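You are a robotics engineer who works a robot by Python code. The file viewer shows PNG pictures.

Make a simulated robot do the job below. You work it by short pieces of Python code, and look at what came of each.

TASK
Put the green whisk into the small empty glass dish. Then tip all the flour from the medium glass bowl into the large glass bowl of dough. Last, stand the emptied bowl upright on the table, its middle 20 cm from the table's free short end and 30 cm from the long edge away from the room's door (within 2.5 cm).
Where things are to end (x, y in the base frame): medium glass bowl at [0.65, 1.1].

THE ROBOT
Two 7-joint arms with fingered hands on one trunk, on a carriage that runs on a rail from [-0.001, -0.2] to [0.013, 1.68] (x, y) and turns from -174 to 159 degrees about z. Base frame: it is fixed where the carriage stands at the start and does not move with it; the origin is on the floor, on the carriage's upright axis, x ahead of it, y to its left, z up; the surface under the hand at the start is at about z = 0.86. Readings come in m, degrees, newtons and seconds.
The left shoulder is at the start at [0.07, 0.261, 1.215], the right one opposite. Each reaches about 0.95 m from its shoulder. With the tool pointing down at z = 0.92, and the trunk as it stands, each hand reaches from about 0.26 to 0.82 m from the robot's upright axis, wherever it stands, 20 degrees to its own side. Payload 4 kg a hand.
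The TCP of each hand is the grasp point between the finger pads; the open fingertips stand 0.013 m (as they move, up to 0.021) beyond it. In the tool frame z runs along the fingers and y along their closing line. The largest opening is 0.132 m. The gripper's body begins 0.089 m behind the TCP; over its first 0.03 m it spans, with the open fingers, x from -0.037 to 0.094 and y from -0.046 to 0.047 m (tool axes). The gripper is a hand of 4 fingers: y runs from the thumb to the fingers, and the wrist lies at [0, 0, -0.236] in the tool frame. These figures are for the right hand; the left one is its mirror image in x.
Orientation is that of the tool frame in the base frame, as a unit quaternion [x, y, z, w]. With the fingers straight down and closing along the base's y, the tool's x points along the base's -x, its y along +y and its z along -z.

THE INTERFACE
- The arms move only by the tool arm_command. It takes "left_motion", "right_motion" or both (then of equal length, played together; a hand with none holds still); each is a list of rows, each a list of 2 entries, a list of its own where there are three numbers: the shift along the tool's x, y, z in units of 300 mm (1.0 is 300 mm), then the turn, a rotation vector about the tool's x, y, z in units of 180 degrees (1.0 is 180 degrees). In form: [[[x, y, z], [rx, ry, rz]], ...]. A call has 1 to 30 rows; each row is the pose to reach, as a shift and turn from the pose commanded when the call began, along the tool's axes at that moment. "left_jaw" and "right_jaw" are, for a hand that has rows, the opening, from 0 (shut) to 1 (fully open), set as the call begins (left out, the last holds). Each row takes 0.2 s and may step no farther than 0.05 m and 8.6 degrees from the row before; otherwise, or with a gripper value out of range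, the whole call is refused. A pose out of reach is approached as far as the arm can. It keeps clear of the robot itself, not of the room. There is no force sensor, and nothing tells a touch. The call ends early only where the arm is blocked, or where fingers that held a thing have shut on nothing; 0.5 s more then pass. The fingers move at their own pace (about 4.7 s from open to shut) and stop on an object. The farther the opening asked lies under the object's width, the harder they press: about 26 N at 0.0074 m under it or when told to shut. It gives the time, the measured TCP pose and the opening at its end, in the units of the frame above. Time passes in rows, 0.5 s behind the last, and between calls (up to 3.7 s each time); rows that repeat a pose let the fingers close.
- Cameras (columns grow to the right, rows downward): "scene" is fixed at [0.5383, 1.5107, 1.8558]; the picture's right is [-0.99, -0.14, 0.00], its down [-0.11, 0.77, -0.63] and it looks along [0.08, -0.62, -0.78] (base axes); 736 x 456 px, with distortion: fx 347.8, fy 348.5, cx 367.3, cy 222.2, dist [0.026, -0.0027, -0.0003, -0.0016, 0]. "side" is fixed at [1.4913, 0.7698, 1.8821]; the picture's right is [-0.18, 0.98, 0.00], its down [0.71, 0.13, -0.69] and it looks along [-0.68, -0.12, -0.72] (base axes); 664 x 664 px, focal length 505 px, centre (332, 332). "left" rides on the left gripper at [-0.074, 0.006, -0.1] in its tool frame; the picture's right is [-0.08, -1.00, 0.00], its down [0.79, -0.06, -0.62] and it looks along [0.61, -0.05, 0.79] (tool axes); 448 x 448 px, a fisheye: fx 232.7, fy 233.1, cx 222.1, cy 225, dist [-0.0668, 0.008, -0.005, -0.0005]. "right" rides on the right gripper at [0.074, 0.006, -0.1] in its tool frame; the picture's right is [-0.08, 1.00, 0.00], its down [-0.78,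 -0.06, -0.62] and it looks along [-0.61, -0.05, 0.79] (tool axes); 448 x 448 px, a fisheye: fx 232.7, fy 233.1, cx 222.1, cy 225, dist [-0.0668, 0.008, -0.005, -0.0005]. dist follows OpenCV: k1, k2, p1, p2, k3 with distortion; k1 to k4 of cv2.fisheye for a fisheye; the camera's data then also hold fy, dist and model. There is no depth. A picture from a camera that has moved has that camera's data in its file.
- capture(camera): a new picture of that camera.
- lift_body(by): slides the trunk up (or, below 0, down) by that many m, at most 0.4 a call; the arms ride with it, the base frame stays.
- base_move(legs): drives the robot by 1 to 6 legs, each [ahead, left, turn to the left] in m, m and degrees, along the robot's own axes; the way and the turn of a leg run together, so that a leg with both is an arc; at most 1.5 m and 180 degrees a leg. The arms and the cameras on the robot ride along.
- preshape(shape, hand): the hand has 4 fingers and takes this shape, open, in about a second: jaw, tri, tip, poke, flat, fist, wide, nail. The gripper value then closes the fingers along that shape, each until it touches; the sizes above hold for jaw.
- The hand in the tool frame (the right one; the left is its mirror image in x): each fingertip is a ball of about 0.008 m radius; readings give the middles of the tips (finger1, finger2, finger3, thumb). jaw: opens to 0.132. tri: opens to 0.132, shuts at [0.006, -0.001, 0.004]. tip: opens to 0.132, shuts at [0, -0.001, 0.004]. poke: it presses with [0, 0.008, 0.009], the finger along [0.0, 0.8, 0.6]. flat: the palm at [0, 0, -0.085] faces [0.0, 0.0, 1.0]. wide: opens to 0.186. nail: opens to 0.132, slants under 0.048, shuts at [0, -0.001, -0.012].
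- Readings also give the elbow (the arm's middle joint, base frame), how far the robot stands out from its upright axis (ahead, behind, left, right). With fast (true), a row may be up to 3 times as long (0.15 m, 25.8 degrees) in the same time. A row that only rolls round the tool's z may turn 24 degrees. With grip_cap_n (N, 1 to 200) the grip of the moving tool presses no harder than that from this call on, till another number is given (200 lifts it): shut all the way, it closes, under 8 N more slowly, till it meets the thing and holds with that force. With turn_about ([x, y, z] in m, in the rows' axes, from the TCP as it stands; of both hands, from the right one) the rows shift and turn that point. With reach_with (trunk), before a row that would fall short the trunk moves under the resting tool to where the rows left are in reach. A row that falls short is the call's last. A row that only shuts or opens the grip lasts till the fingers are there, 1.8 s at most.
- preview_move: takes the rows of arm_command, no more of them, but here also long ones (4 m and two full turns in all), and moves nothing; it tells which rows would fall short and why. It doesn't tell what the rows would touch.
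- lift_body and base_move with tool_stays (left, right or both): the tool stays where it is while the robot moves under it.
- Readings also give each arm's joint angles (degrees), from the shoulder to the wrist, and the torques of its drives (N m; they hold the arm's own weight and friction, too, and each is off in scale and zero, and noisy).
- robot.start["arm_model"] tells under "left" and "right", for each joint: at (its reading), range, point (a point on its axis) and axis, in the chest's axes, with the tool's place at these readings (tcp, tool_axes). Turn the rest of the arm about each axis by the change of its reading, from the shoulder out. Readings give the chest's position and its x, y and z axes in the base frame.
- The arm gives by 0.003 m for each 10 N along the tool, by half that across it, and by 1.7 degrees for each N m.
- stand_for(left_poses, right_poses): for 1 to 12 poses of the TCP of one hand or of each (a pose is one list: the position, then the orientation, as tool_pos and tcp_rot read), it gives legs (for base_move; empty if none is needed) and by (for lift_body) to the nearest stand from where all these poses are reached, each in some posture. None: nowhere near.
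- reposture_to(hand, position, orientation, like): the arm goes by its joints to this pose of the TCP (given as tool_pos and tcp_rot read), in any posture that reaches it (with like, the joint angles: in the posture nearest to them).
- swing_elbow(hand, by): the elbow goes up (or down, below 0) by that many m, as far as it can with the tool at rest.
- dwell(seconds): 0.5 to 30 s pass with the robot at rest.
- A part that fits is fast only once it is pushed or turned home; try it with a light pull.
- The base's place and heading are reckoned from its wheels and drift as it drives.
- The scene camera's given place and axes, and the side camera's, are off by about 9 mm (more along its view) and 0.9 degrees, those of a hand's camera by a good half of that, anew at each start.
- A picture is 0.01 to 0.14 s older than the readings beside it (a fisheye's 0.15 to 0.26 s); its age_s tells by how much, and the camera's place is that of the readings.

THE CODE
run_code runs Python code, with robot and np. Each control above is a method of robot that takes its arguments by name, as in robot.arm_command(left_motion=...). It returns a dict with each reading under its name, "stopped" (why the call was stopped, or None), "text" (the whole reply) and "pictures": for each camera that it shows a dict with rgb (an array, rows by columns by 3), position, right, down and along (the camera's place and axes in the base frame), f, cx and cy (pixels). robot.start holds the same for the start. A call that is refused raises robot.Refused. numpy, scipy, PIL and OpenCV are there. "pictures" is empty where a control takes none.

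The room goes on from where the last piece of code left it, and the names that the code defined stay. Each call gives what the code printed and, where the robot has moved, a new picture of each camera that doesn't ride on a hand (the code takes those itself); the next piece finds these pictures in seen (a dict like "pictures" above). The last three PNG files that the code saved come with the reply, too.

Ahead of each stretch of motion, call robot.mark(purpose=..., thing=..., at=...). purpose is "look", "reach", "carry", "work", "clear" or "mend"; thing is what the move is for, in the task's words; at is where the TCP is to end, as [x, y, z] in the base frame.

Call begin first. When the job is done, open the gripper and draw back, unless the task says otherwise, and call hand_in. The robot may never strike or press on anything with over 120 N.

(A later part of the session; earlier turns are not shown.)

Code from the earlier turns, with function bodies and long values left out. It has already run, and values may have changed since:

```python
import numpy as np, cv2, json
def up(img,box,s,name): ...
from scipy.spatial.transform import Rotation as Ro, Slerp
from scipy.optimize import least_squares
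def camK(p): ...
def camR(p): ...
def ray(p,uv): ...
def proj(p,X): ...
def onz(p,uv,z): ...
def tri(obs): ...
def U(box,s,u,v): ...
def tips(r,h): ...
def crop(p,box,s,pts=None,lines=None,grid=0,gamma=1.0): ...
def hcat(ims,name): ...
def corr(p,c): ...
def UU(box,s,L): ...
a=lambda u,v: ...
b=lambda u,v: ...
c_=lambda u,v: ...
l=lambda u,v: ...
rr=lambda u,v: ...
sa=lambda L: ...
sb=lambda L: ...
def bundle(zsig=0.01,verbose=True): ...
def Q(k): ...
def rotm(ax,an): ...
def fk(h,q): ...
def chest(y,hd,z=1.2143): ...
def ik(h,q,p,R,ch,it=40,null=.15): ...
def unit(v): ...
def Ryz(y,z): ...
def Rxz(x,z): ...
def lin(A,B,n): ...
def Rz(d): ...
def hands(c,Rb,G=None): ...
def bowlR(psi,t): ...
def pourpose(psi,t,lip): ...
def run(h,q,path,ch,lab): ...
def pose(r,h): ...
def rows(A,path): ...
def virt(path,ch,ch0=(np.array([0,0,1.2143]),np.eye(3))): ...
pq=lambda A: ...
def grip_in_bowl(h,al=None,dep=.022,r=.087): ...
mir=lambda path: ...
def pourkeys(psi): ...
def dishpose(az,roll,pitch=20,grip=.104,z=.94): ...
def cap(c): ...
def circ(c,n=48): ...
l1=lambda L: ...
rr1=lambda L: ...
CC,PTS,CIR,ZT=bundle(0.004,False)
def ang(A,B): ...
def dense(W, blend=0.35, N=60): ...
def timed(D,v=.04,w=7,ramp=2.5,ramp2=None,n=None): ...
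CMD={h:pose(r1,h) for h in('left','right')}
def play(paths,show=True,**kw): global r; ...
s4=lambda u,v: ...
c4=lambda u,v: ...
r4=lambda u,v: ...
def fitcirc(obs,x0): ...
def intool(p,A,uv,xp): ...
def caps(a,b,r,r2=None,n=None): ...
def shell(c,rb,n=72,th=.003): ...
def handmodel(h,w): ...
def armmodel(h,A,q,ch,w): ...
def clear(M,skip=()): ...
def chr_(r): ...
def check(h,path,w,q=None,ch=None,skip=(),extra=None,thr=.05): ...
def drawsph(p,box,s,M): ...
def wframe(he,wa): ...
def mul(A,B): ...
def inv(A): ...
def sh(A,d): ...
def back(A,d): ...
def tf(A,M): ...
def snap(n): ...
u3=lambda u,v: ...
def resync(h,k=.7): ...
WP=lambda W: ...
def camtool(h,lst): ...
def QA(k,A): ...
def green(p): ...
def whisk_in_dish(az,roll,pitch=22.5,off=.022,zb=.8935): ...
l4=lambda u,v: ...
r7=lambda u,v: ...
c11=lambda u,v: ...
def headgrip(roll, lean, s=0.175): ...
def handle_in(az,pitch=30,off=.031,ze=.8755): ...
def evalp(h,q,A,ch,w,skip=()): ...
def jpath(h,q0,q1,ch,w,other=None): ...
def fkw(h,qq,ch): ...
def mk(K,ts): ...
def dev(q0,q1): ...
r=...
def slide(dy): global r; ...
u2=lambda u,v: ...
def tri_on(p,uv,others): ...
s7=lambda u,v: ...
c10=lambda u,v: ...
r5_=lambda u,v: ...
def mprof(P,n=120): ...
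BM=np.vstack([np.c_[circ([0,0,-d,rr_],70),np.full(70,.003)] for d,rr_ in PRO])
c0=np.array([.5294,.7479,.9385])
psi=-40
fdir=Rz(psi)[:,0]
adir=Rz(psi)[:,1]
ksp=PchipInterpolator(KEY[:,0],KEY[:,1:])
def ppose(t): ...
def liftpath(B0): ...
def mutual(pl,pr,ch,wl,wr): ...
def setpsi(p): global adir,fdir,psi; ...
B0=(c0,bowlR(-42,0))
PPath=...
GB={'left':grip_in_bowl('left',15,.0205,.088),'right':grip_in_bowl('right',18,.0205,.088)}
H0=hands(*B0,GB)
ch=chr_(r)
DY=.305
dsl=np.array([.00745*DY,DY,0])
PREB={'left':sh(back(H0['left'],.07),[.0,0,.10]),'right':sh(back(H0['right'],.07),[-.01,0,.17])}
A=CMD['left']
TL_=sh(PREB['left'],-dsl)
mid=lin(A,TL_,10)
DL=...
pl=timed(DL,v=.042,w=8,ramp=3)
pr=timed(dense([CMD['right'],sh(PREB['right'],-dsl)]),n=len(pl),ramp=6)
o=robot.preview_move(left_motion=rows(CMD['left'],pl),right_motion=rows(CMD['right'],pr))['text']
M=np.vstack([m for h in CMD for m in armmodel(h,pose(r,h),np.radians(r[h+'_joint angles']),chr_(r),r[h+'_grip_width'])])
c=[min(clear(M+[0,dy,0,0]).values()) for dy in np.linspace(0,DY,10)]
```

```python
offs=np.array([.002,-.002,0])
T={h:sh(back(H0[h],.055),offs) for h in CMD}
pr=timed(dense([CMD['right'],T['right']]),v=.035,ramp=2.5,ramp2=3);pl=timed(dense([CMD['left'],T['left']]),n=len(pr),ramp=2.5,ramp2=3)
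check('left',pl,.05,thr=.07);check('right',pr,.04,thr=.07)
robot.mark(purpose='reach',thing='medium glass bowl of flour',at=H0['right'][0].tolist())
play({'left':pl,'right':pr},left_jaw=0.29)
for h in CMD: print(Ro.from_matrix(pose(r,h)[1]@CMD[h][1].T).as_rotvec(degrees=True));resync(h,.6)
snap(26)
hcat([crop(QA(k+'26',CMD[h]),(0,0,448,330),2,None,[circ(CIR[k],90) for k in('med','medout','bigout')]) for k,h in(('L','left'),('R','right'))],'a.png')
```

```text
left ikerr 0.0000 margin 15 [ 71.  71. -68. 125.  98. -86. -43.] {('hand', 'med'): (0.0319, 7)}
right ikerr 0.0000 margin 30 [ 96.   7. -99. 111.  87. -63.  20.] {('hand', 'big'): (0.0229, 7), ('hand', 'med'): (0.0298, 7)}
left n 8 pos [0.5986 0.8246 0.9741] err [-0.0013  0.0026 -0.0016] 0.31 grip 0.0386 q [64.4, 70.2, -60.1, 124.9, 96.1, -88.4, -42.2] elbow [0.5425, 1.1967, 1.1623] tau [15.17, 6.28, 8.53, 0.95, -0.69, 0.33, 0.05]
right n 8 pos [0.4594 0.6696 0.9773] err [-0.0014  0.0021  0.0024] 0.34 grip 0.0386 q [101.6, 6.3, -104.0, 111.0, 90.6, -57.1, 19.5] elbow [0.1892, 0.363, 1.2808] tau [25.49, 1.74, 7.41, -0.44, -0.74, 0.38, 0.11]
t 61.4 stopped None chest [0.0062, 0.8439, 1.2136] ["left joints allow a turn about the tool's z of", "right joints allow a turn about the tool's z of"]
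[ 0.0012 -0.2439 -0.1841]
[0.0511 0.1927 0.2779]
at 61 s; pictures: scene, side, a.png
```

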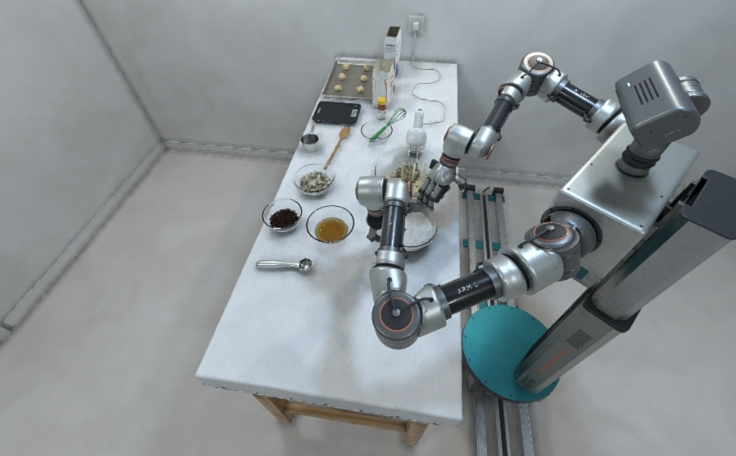

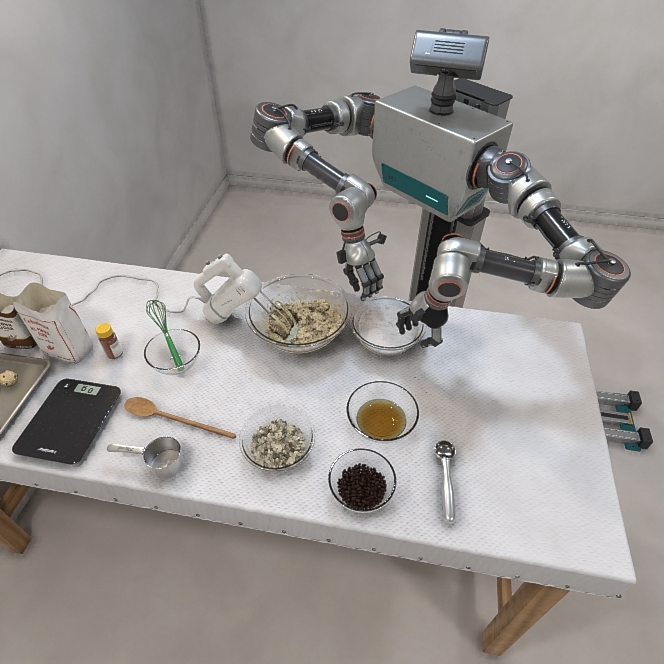

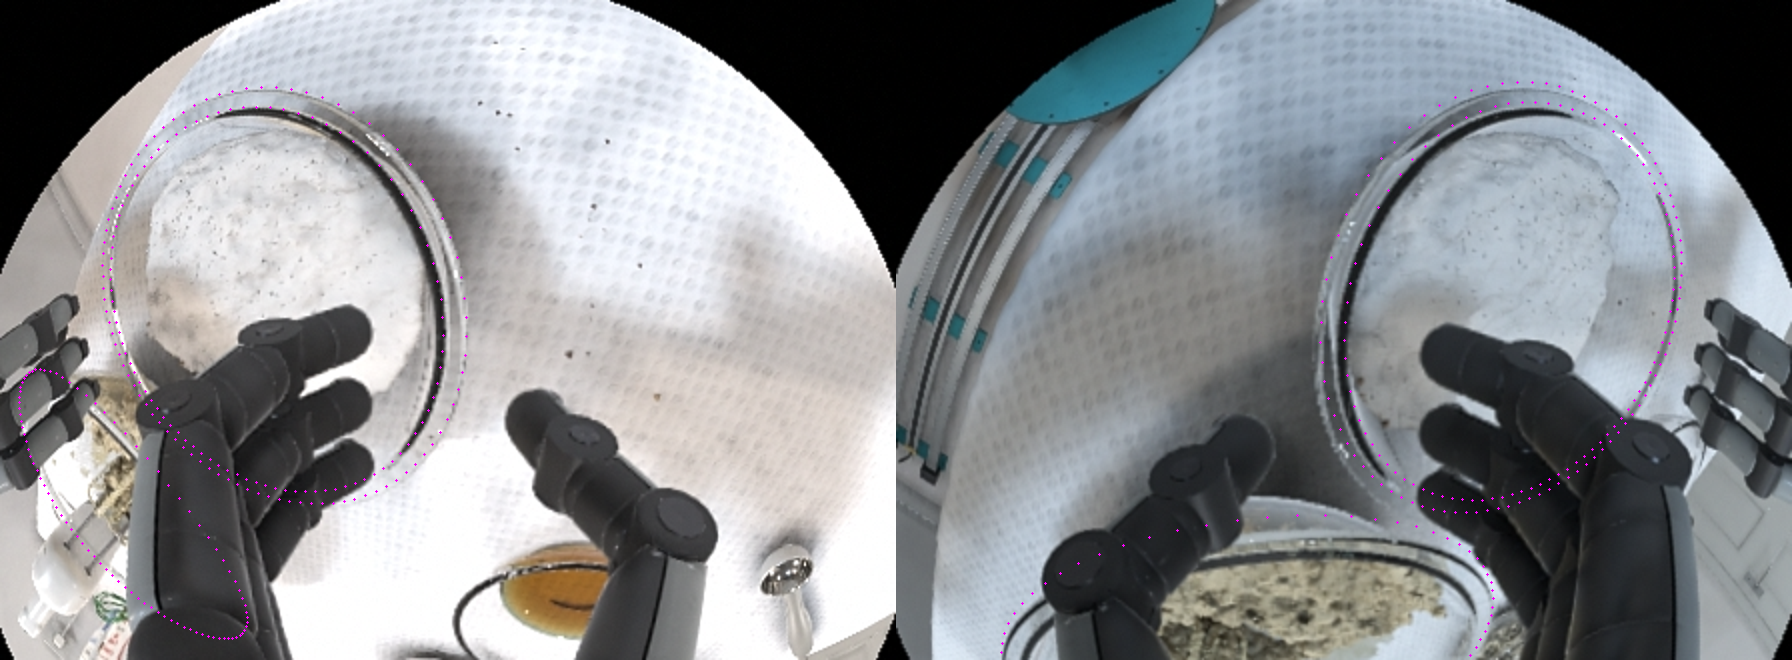

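```python
def rimfit(p,uv,R,x0):
    def f(x):
        P=proj(p,circ([*x,R],1440));return np.array([np.linalg.norm(P-u,axis=1).min() for u in np.array(uv)])
    s=least_squares(f,x0,diff_step=1e-4,x_scale=.001);return s.x,np.sqrt((s.fun**2).mean())
def darkpts(p,c,a0,a1,n=25,w=7):
    g=cv2.GaussianBlur(p['rgb'].mean(2).astype(np.float32),(0,0),1.0);o=[]
    for a in np.radians(np.linspace(a0,a1,n)):
        X=lambda a:[c[0]+c[3]*np.cos(a),c[1]+c[3]*np.sin(a),c[2]];u=proj(p,X(a))[0];t=unit(proj(p,X(a+.01))[0]-u);nn=np.array([-t[1],t[0]])
        s=np.linspace(-w,w,57);L=(u+np.outer(s,nn)).astype(np.float32);v=cv2.remap(g,L[None,:,0],L[None,:,1],cv2.INTER_LINEAR)[0]
        if v.min()<.5*min(v[0],v[-1]): o.append(L[v.argmin()])
    return np.array(o)
FC={}
for k,h in(('L','left'),('R','right')):
    p=QA(k+'26',CMD[h]);uv=darkpts(p,CIR['med'],0,360,120);print(len(uv))
    uv=np.vstack([uv,[u2(111,280),u2(121,195)] if h=='left' else [u2(1674-896,270),u2(1668-896,215),u2(1660-896,350)]])
    FC[h],rms=rimfit(p,uv,.0928,c0);print(h,FC[h],rms,FC[h]-c0)
```

```text
39
left [0.5298 0.7466 0.9383] 0.5666335361135876 [ 0.0004 -0.0013 -0.0002]
40
right [0.5313 0.744  0.9385] 1.0002570870206449 [ 0.0019 -0.0039  0.    ]
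at 61 s; pictures: none, as the robot has not moved
```

```python
T={h:mul((FC[h],B0[1]),GB[h]) for h in CMD}
P_={h:timed(dense([CMD[h],back(T[h],.03),T[h]]),n=5,ramp=1.5,ramp2=2.5) for h in CMD}
robot.mark(purpose='reach',thing='medium glass bowl of flour',at=T['right'][0].tolist())
play(P_)
ER={h:[] for h in CMD}
def logerr():
    for h in CMD:
        M=pose(r,h);ER[h].append(np.r_[(M[0]-CMD[h][0])*1000,Ro.from_matrix(M[1]@CMD[h][1].T).as_rotvec(degrees=True)]);print(h,ER[h][-1].round(2),r[h+'_fingertips'])
logerr();snap(27)
def handviews(n,cs=None,name='a.png',box=(0,0,448,400)):
    hcat([crop(QA(k+str(n),CMD[h]),box,2,None,None if cs is None else [tf(cs[h],np.c_[circ([0,0,0,.0928],90),np.zeros(90)])[:,:3]]) for k,h in(('L','left'),('R','right'))],name)
handviews(27,{h:(FC[h],B0[1]) for h in CMD})
crop(Q('S27'),(320,260,470,380),8,None,[circ(CIR['med'])]).save('b.png')
```

```text
left n 5 pos [0.5882 0.8102 0.924 ] err [-0.0006 -0.0019  0.0016] 0.31 grip 0.0386 q [59.2, 68.1, -63.0, 124.8, 90.0, -83.4, -41.6] elbow [0.5421, 1.1899, 1.1426] tau [14.79, 6.85, 8.34, 1.52, -0.75, 0.38, 0.03]
right n 5 pos [0.4718 0.6797 0.9209] err [-0.0003  0.0014 -0.0017] 0.47 grip 0.0386 q [96.2, 3.1, -108.1, 107.3, 83.9, -54.6, 21.2] elbow [0.205, 0.3785, 1.2434] tau [26.41, 1.21, 7.2, -0.17, -0.77, 0.5, 0.21]
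t 62.7 stopped None chest [0.006, 0.8439, 1.2136] ["left joints allow a turn about the tool's z of", "right joints allow a turn about the tool's z of"]
left [-0.6  -1.94  1.6  -0.04  0.28 -0.12] [[-0.0234, 0.0267, 0.0045], [-0.0002, 0.0267, 0.005], [0.0233, 0.027, 0.0052], [0.0004, -0.0296, 0.0037]]
right [-0.32  1.4  -1.71 -0.39 -0.05 -0.27] [[0.0242, 0.0269, 0.0061], [-0.0003, 0.0264, 0.005], [-0.0229, 0.0276, 0.0047], [-0.001, -0.0287, 0.0035]]
at 63 s; pictures: scene, side, a.png, b.png
```

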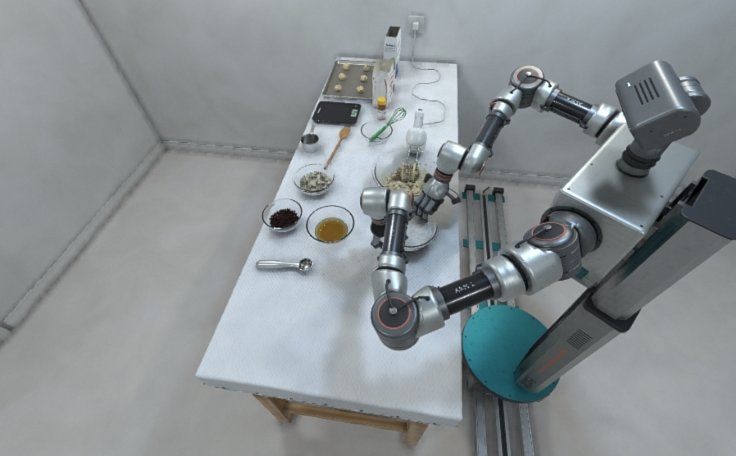

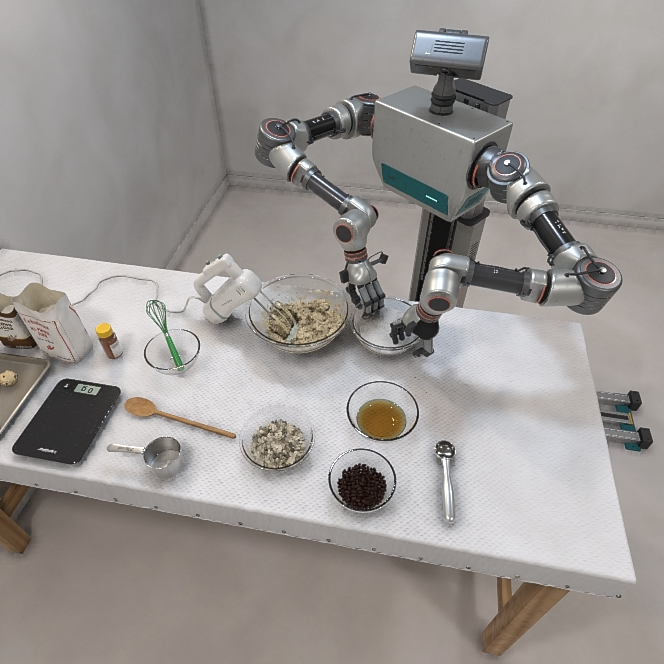

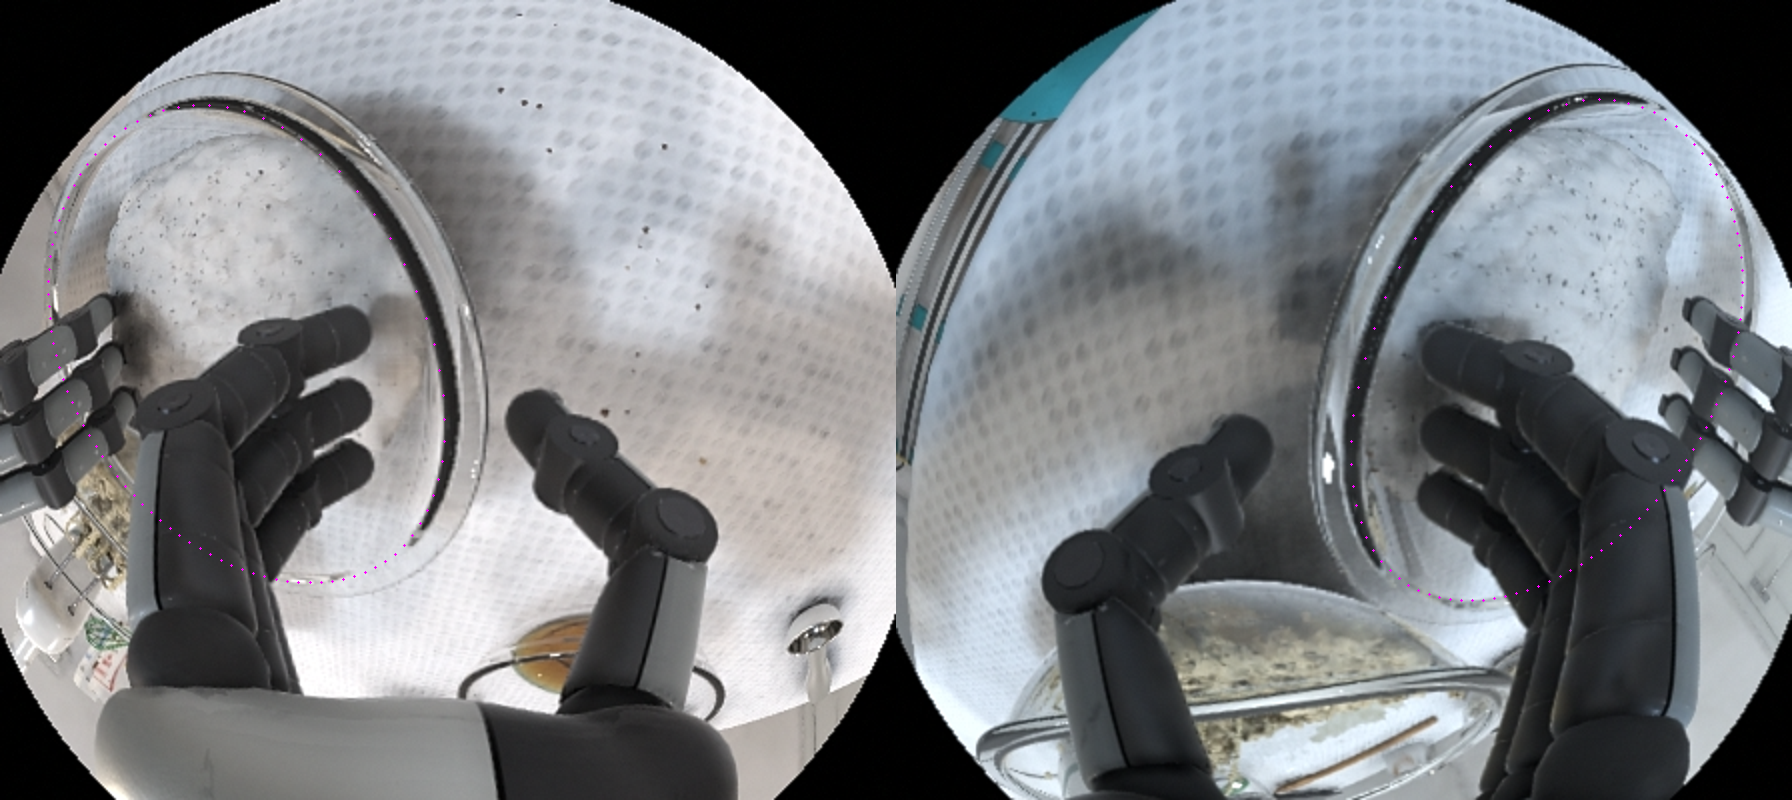

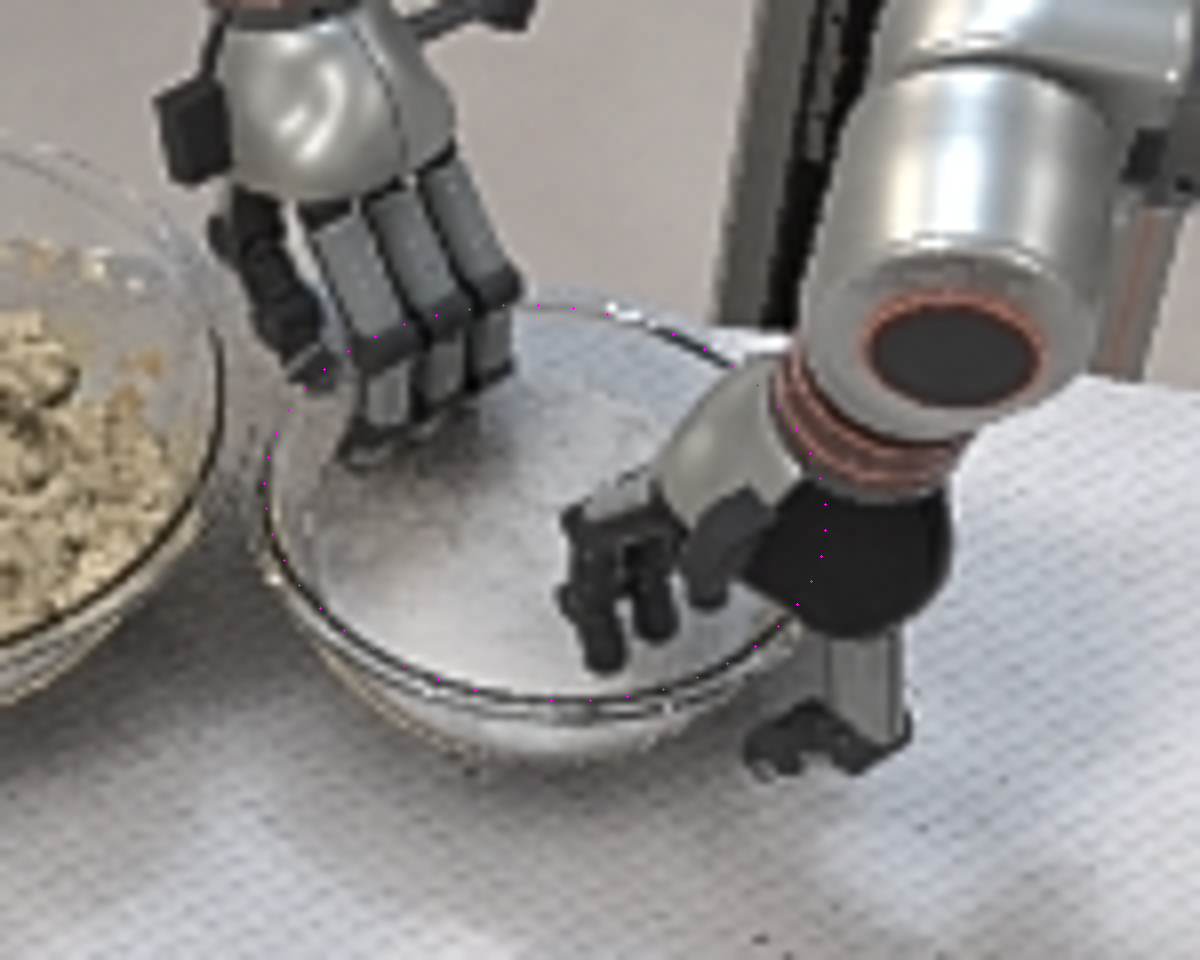

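```python
robot.mark(purpose='reach',thing='medium glass bowl of flour',at=CMD['right'][0].tolist())
play({h:[CMD[h]] for h in CMD},left_jaw=0.0,right_jaw=0.0,grip_cap_n=200)
logerr()
```

```text
left n 1 pos [0.5883 0.8102 0.9241] err [-0.0005 -0.0019  0.0017] 0.44 grip 0.0044 q [59.2, 68.2, -62.9, 124.8, 90.2, -83.2, -41.7] elbow [0.5421, 1.1878, 1.1425] tau [17.01, 6.66, 9.91, 1.5, -1.01, 0.35, 0.07]
right n 1 pos [0.472  0.6793 0.9204] err [-0.0001  0.001  -0.0022] 0.55 grip 0.0038 q [96.2, 3.2, -108.1, 107.4, 83.8, -54.5, 21.4] elbow [0.2086, 0.3779, 1.2439] tau [26.89, 1.48, 8.46, -0.16, -1.0, 0.82, 0.12]
t 66.0 stopped None chest [0.0064, 0.8437, 1.2135] ["left joints allow a turn about the tool's z of", "right joints allow a turn about the tool's z of"]
left [-0.5  -1.94  1.7  -0.17  0.31 -0.26] [[-0.0235, 0.0084, 0.0054], [0.0004, 0.0057, 0.0047], [0.0225, 0.0089, 0.005], [-0.0002, -0.0101, 0.0032]]
right [-0.12  1.   -2.21 -0.36 -0.04 -0.42] [[0.0227, 0.011, 0.0055], [-0.0006, 0.0093, 0.0054], [-0.0232, 0.0137, 0.0039], [0.0, -0.0065, 0.0036]]
at 66 s; pictures: scene, side
```

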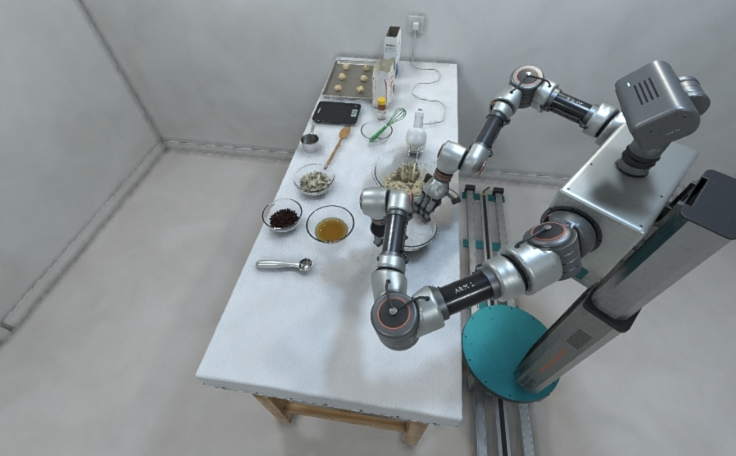

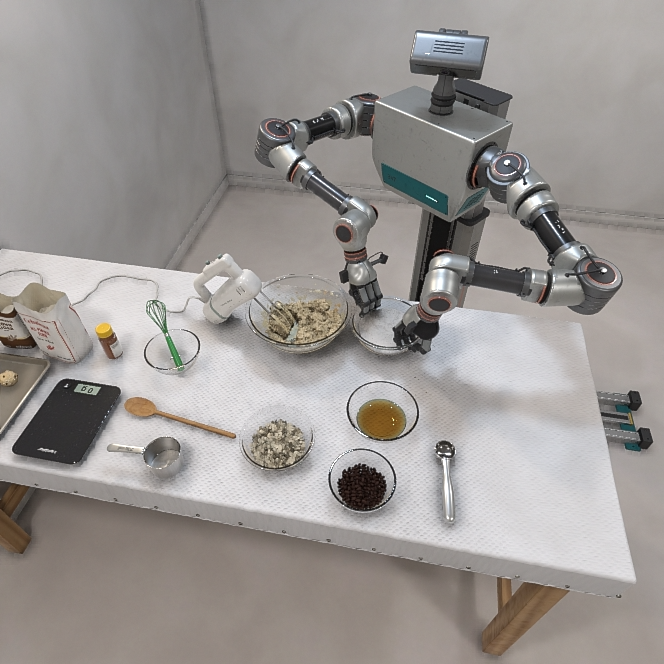

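```python
snap(28);handviews(28,{h:(FC[h],B0[1]) for h in CMD})
crop(Q('S28'),(320,260,470,380),8,None,[circ(CIR['med'])]).save('b.png')
for k,h in(('L','left'),('R','right')):
    for n in('27','28'):
        p=QA(k+n,CMD[h]);uv=darkpts(p,np.r_[FC[h],.0928],(50 if h=='left' else 125),(160 if h=='left' else 235),50,w=9);print(h,n,len(uv),rimfit(p,uv,.0928,FC[h]))
```

```text
left 27 37 (array([0.5304, 0.748 , 0.9365]), np.float64(0.5358392423968584))
left 28 29 (array([0.5295, 0.7474, 0.9361]), np.float64(0.30211418273452617))
right 27 41 (array([0.53  , 0.7438, 0.942 ]), np.float64(0.9829442552923997))
right 28 28 (array([0.5294, 0.7437, 0.9433]), np.float64(1.1907322476085243))
at 70 s; pictures: a.png, b.png
```

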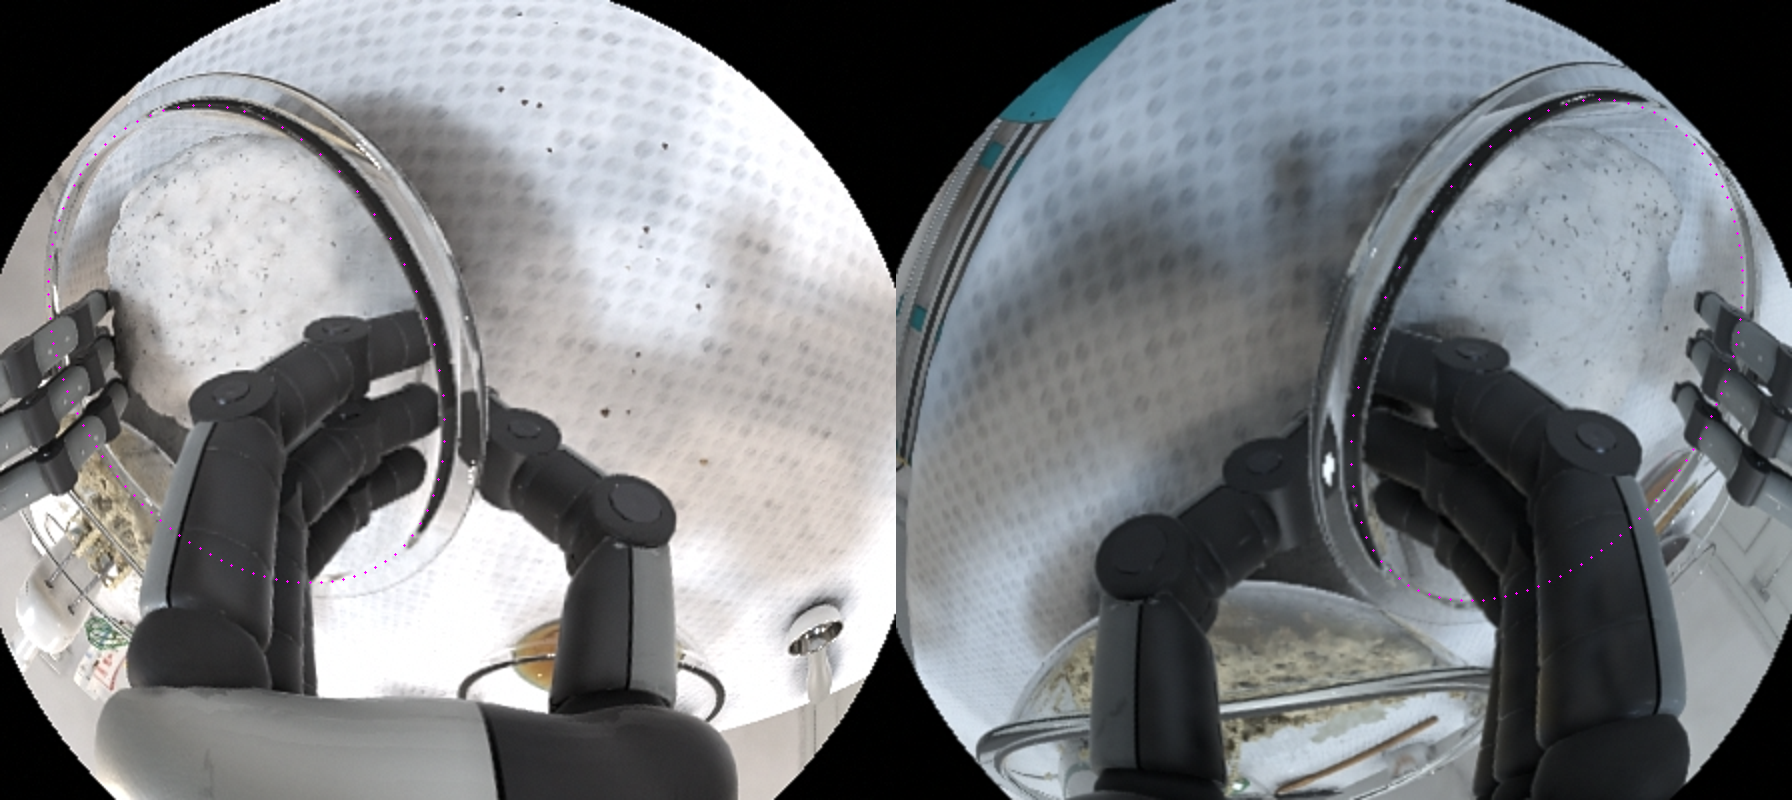

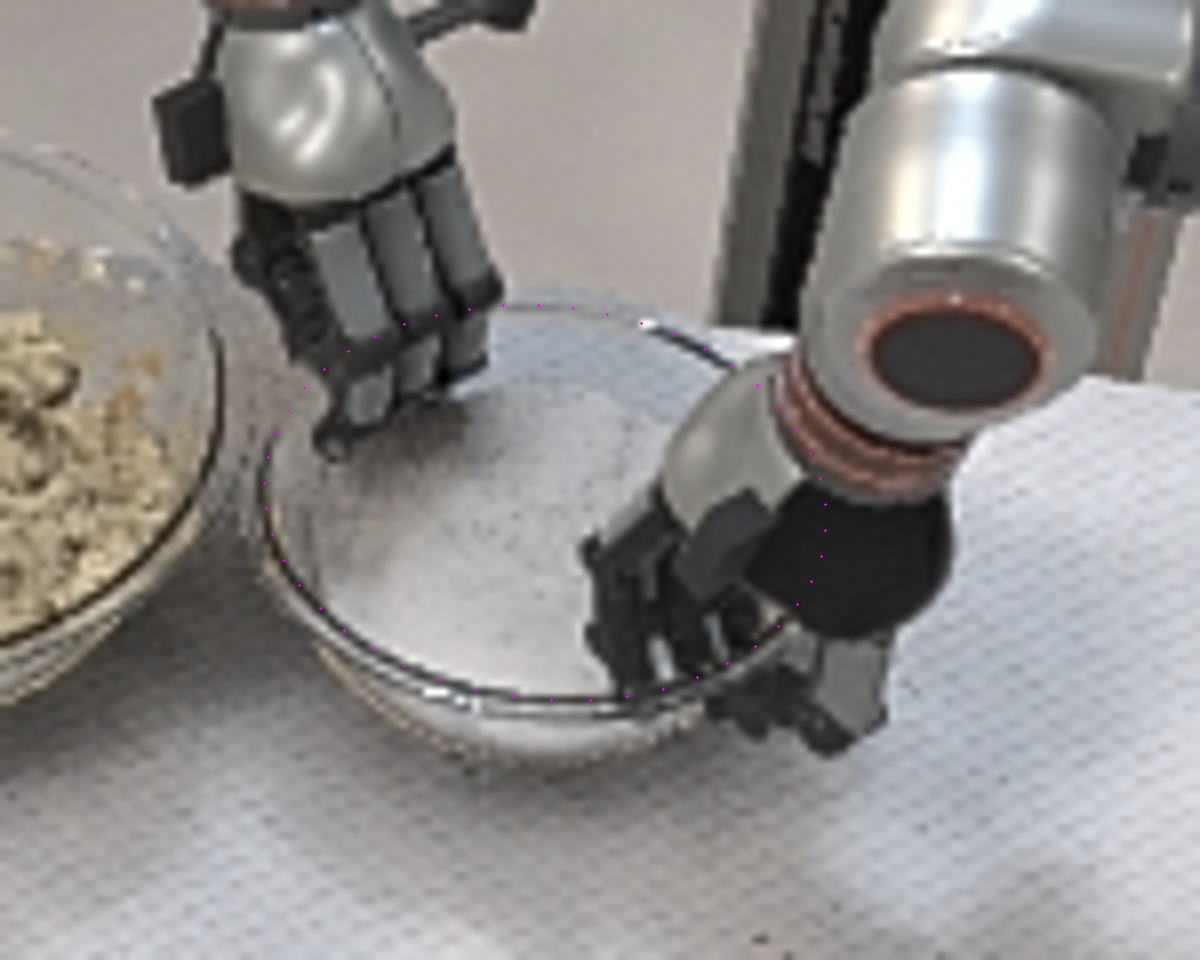

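```python
for h in CMD: resync(h,.4)
B0=(np.array([.5302,.7455,.9385]),bowlR(-42,0));GB={h:mul(inv(B0),CMD[h]) for h in CMD}
print({h:GB[h][0] for h in GB})
def ppose(t):
    o=ksp(t);return pourpose(psi,t,np.array([.549,.5075,o[2]])+fdir*o[0]+adir*o[1])
def both(BP): return {h:[mul(B,GB[h]) for B in BP] for h in CMD}
def prev(BP):
    P=both(BP);return robot.preview_move(**{h+'_motion':rows(CMD[h],P[h]) for h in CMD})['text'].split('\nleft fing')[0]
DN=dense([B0,sh(B0,[-.002,.024,.014]),sh(B0,[-.004,.03,.155]),ppose(0),ppose(12)],blend=[.2,.4,.4])+[ppose(t) for t in np.arange(12.5,22.1,.5)]
BP=timed(DN,v=.024,w=3,ramp=4,ramp2=4)
o=prev(BP[::3]+[ppose(t) for t in list(range(25,136,11))+[110,85,60,35,10,0]]);print(len(BP),o)
print([round(clear(tf(B,BM),('med','oil','dish','jar','scoop','nuts','bag','whisk','mixer'))['big'],3) for B in BP])
for h,p in both(BP).items(): check(h,p,.004,skip=('med',),thr=.06)
assert o.startswith('every')
robot.mark(purpose='carry',thing='medium glass bowl of flour',at=both(BP)['right'][-1][0].tolist())
play(both(BP));logerr();BC=BP[-1]
snap(29);handviews(29,{h:BC for h in CMD})
rimL=lambda B,rr_=.0928:tf(B,np.c_[circ([0,0,0,rr_],72),np.zeros(72)])[:,:3]
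hcat([crop(Q('S29'),(220,190,420,380),5,None,[rimL(BC)]),crop(Q('C29'),(340,90,490,250),6,None,[rimL(BC)])],'b.png')
```

```text
{'left': array([-0.0007,  0.088 , -0.0154]), 'right': array([ 0.0015, -0.0885, -0.0168])}
24 every row is in reach
[np.float64(0.002), np.float64(0.009), np.float64(0.017), np.float64(0.025), np.float64(0.035), np.float64(0.046), np.float64(0.058), np.float64(0.069), np.float64(0.069), np.float64(0.061), np.float64(0.051), np.float64(0.046), np.float64(0.046), np.float64(0.045), np.float64(0.046), np.float64(0.053), np.float64(0.063), np.float64(0.072), np.float64(0.077), np.float64(0.08), np.float64(0.081), np.float64(0.081), np.float64(0.081), np.float64(0.081)]
left ikerr 0.0000 margin 16 [ 92.  43. -79. 107.  80. -79. -24.] {('hand', 'table'): (0.0501, 0)}
right ikerr 0.0000 margin 25 [ 97.  18. -87.  91.  83. -70. -24.] {('hand', 'table'): (0.0483, 0), ('hand', 'big'): (0.0188, 0), ('hand', 'mixer'): (0.0384, 20)}
left n 24 pos [0.6627 0.5873 1.1002] err [ 0.0013 -0.0007  0.0019] 0.37 grip 0.0044 q [80.4, 39.9, -63.7, 106.4, 74.2, -88.6, -25.8] elbow [0.5947, 1.0022, 1.1755] tau [24.69, 3.24, 11.09, -0.34, -2.22, 0.18, 0.08]
right n 24 pos [0.57   0.436  1.0977] err [-0.     -0.0009 -0.0002] 0.32 grip 0.0031 q [103.6, 18.5, -96.3, 90.9, 89.6, -62.6, -23.7] elbow [0.1336, 0.3118, 1.2961] tau [33.77, 3.19, 8.58, -1.66, -1.33, 0.21, 0.03]
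t 78.9 stopped None chest [0.0073, 0.8445, 1.2158] ["left joints allow a turn about the tool's z of", "right joints allow a turn about the tool's z of"]
left [ 1.27 -0.7   1.89 -0.31  0.2   0.05] [[-0.0235, 0.0084, 0.0054], [0.0001, 0.0054, 0.0055], [0.0225, 0.0089, 0.005], [-0.0002, -0.0101, 0.0032]]
right [-0.   -0.94 -0.17  0.17 -0.23  0.14] [[0.0227, 0.011, 0.0055], [-0.0006, 0.0093, 0.0054], [-0.0235, 0.0143, 0.0045], [0.0003, -0.0059, 0.0026]]
at 79 s; pictures: scene, side, a.png, b.png
```

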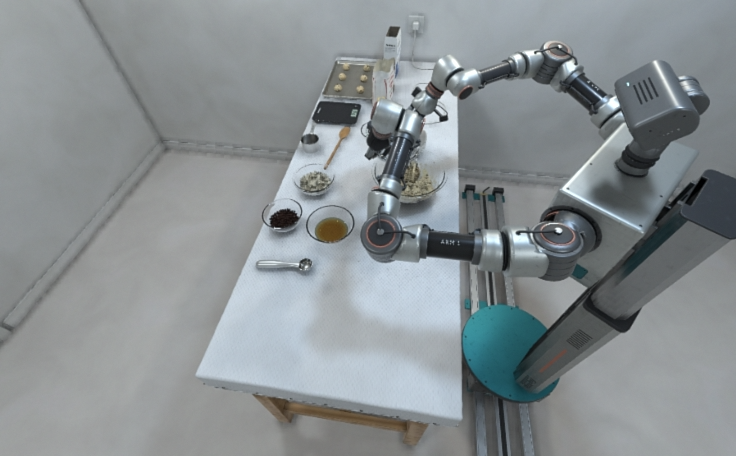

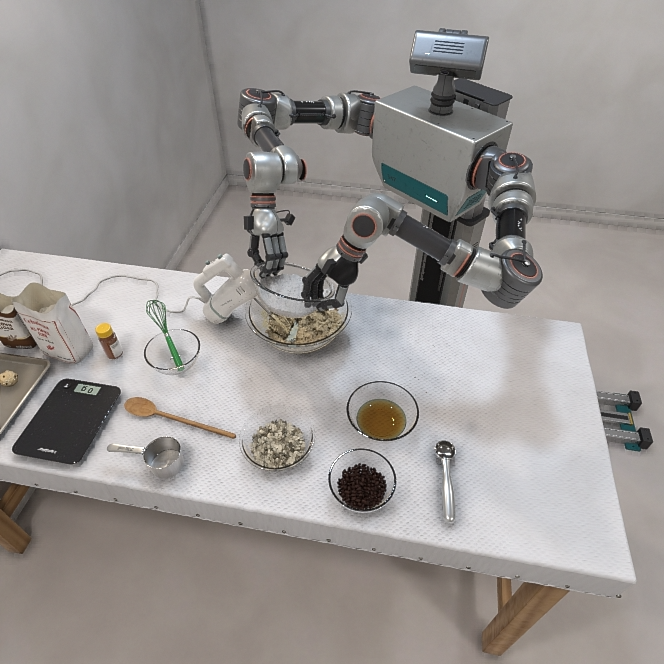

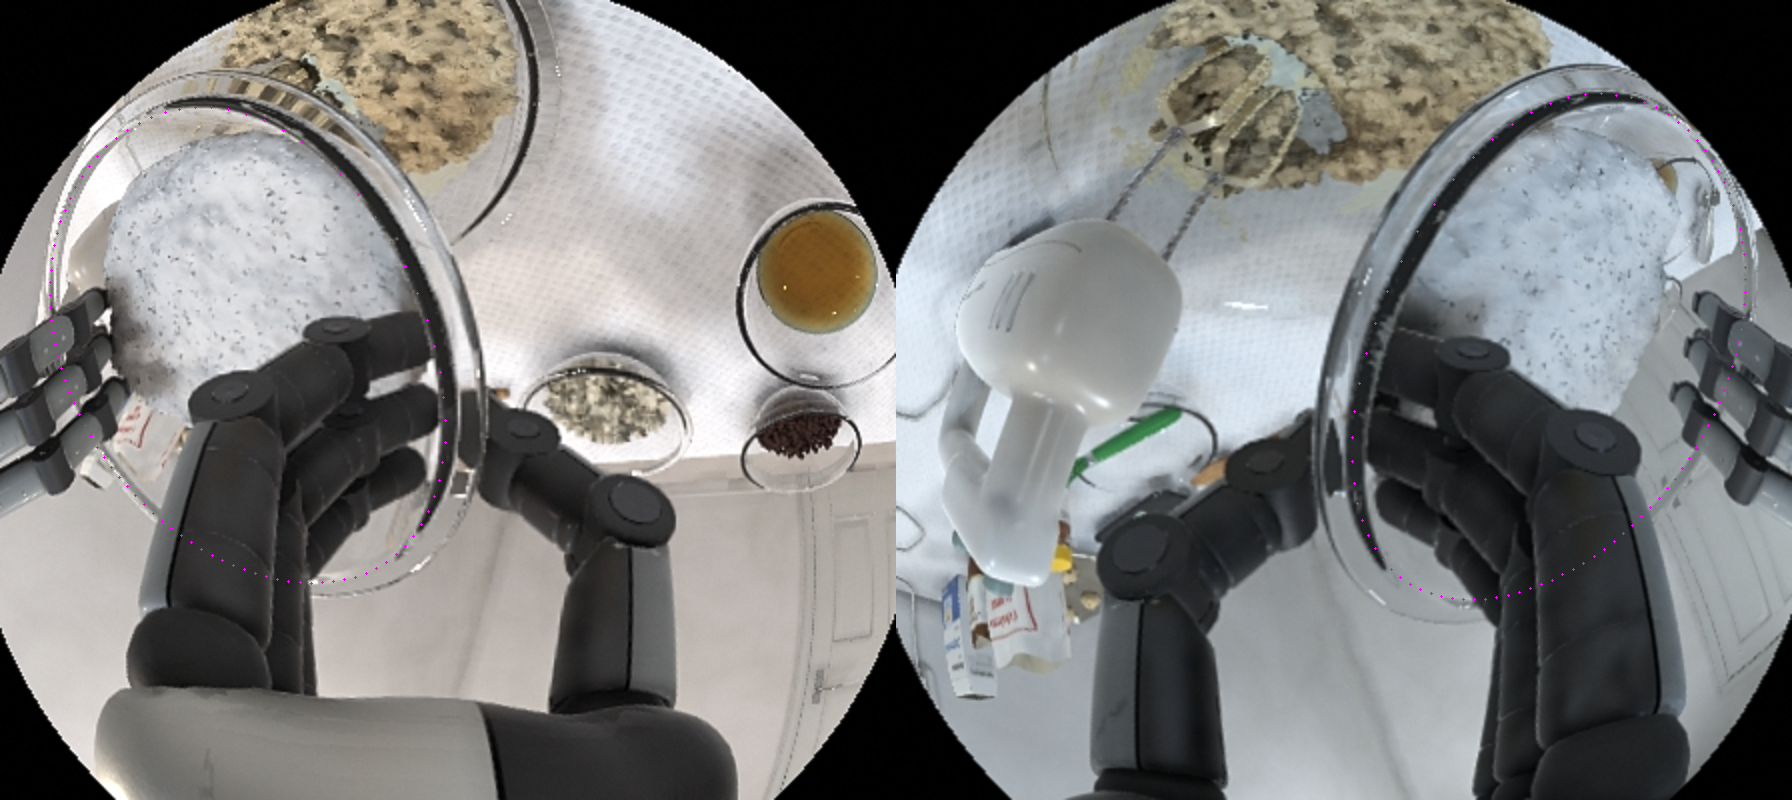

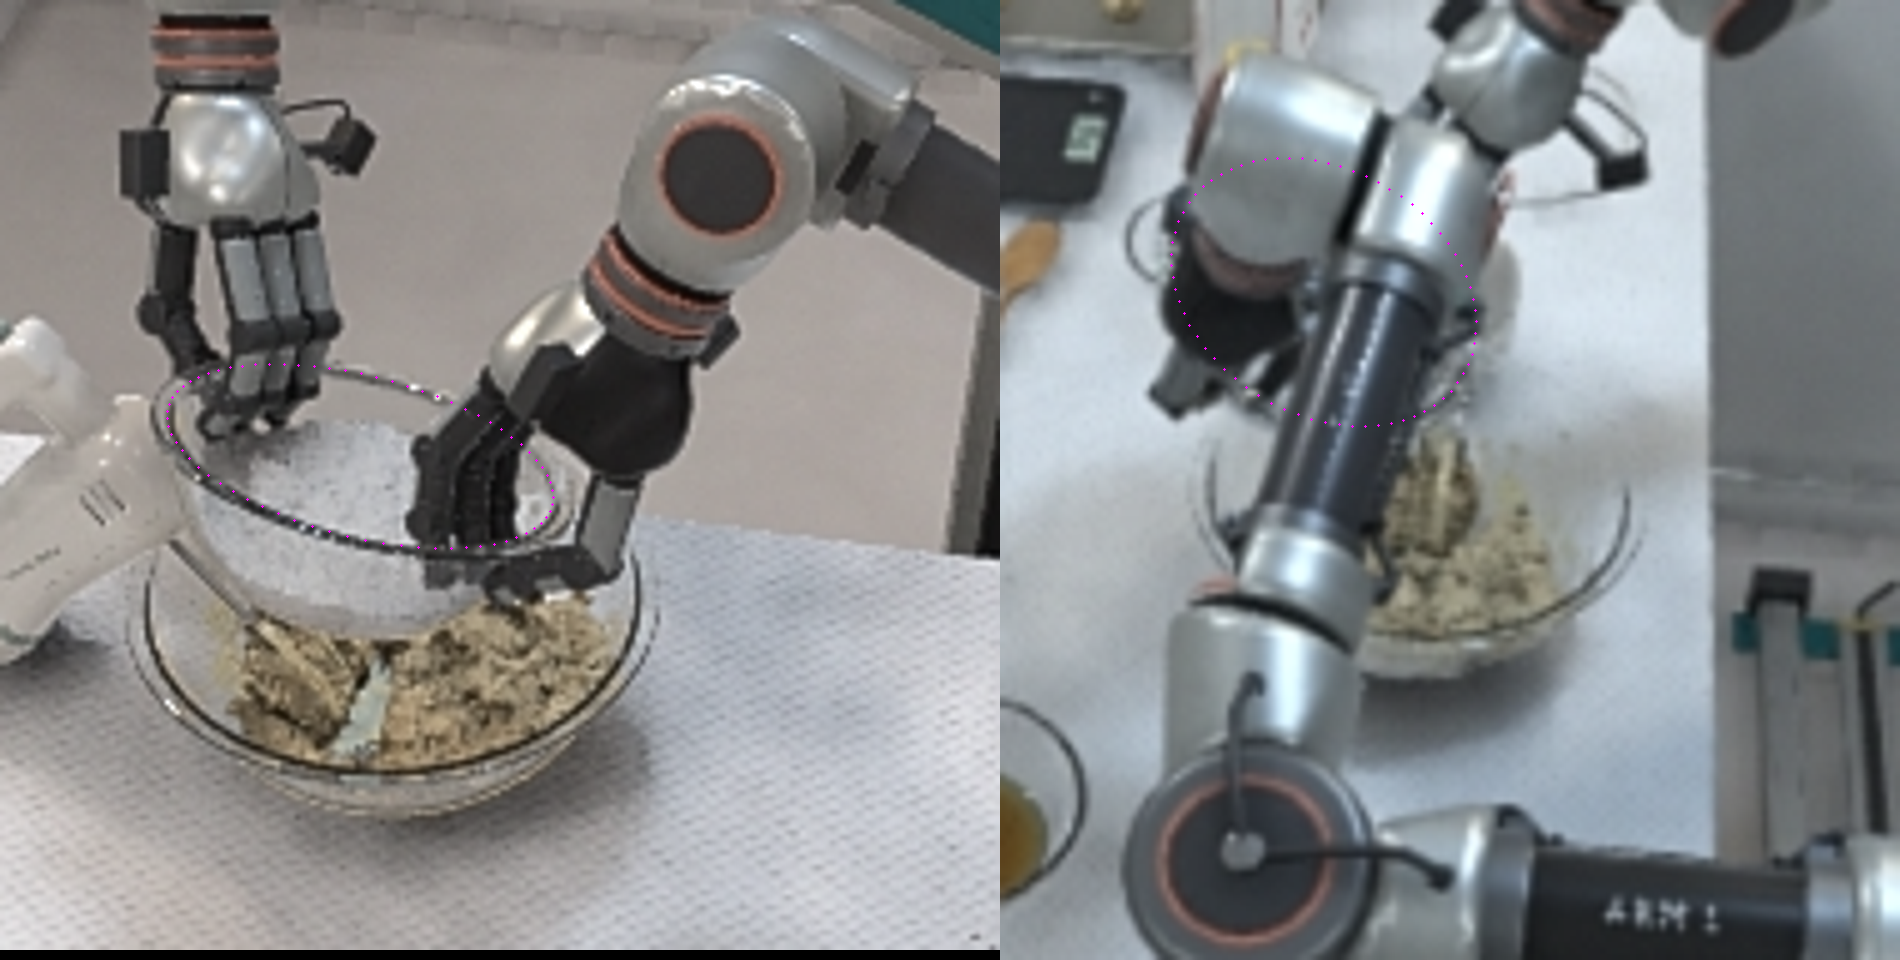

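```python
def tilt(t0,t1,w=2.2,ramp=3):
    return timed([ppose(t) for t in np.linspace(t0,t1,200)],v=.02,w=w,ramp=ramp)
def views(n):
    snap(n);handviews(n)
    hcat([crop(Q('S%d'%n),(220,190,420,380),5,None,[rimL(BC)]),crop(Q('C%d'%n),(340,90,490,250),6,None,[rimL(BC)])],'b.png')
BP=tilt(22,70);o=prev(BP);print(len(BP),o);assert o.startswith('every')
for h,p in both(BP).items(): check(h,p,.004,skip=('med',),thr=.06)
robot.mark(purpose='work',thing='flour into the large glass bowl of dough',at=both(BP)['right'][-1][0].tolist())
play(both(BP));logerr();BC=BP[-1];views(30)
```

```text
25 every row is in reach
left ikerr 0.0000 margin 19 [ 67.  48. -77. 125.   8. -67.  -9.] {}
right ikerr 0.0000 margin 32 [ 78.  29. -89. 112.   9. -61.  -4.] {('hand', 'mixer'): (0.0391, 0)}
left n 25 pos [0.6587 0.5705 1.1146] err [ 0.0026 -0.0008  0.0002] 0.39 grip 0.0044 q [62.4, 46.2, -71.8, 124.6, 8.1, -68.0, -12.6] elbow [0.5732, 1.0537, 1.0943] tau [21.82, 4.53, 11.6, 2.29, -2.57, 0.24, 0.07]
right n 25 pos [0.5664 0.4205 1.1156] err [ 0.0021  0.     -0.0004] 0.39 grip 0.0031 q [89.1, 29.8, -102.7, 112.0, 9.3, -56.6, 8.6] elbow [0.0783, 0.2624, 1.2012] tau [31.09, 1.32, 9.87, 0.44, -1.44, -0.57, 0.01]
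t 88.2 stopped None chest [0.0071, 0.8443, 1.2152] ["left joints allow a turn about the tool's z of", "right joints allow a turn about the tool's z of"]
left [ 2.55 -0.77  0.21 -0.24  0.08 -0.3 ] [[-0.0229, 0.009, 0.0036], [0.0001, 0.0054, 0.0055], [0.0225, 0.0089, 0.005], [-0.0002, -0.0101, 0.0032]]
right [ 2.1   0.03 -0.36  0.3   0.24  0.08] [[0.0227, 0.011, 0.0055], [-0.0006, 0.0093, 0.0054], [-0.0235, 0.0143, 0.0045], [0.0003, -0.0059, 0.0026]]
at 88 s; pictures: scene, side, a.png, b.png
```

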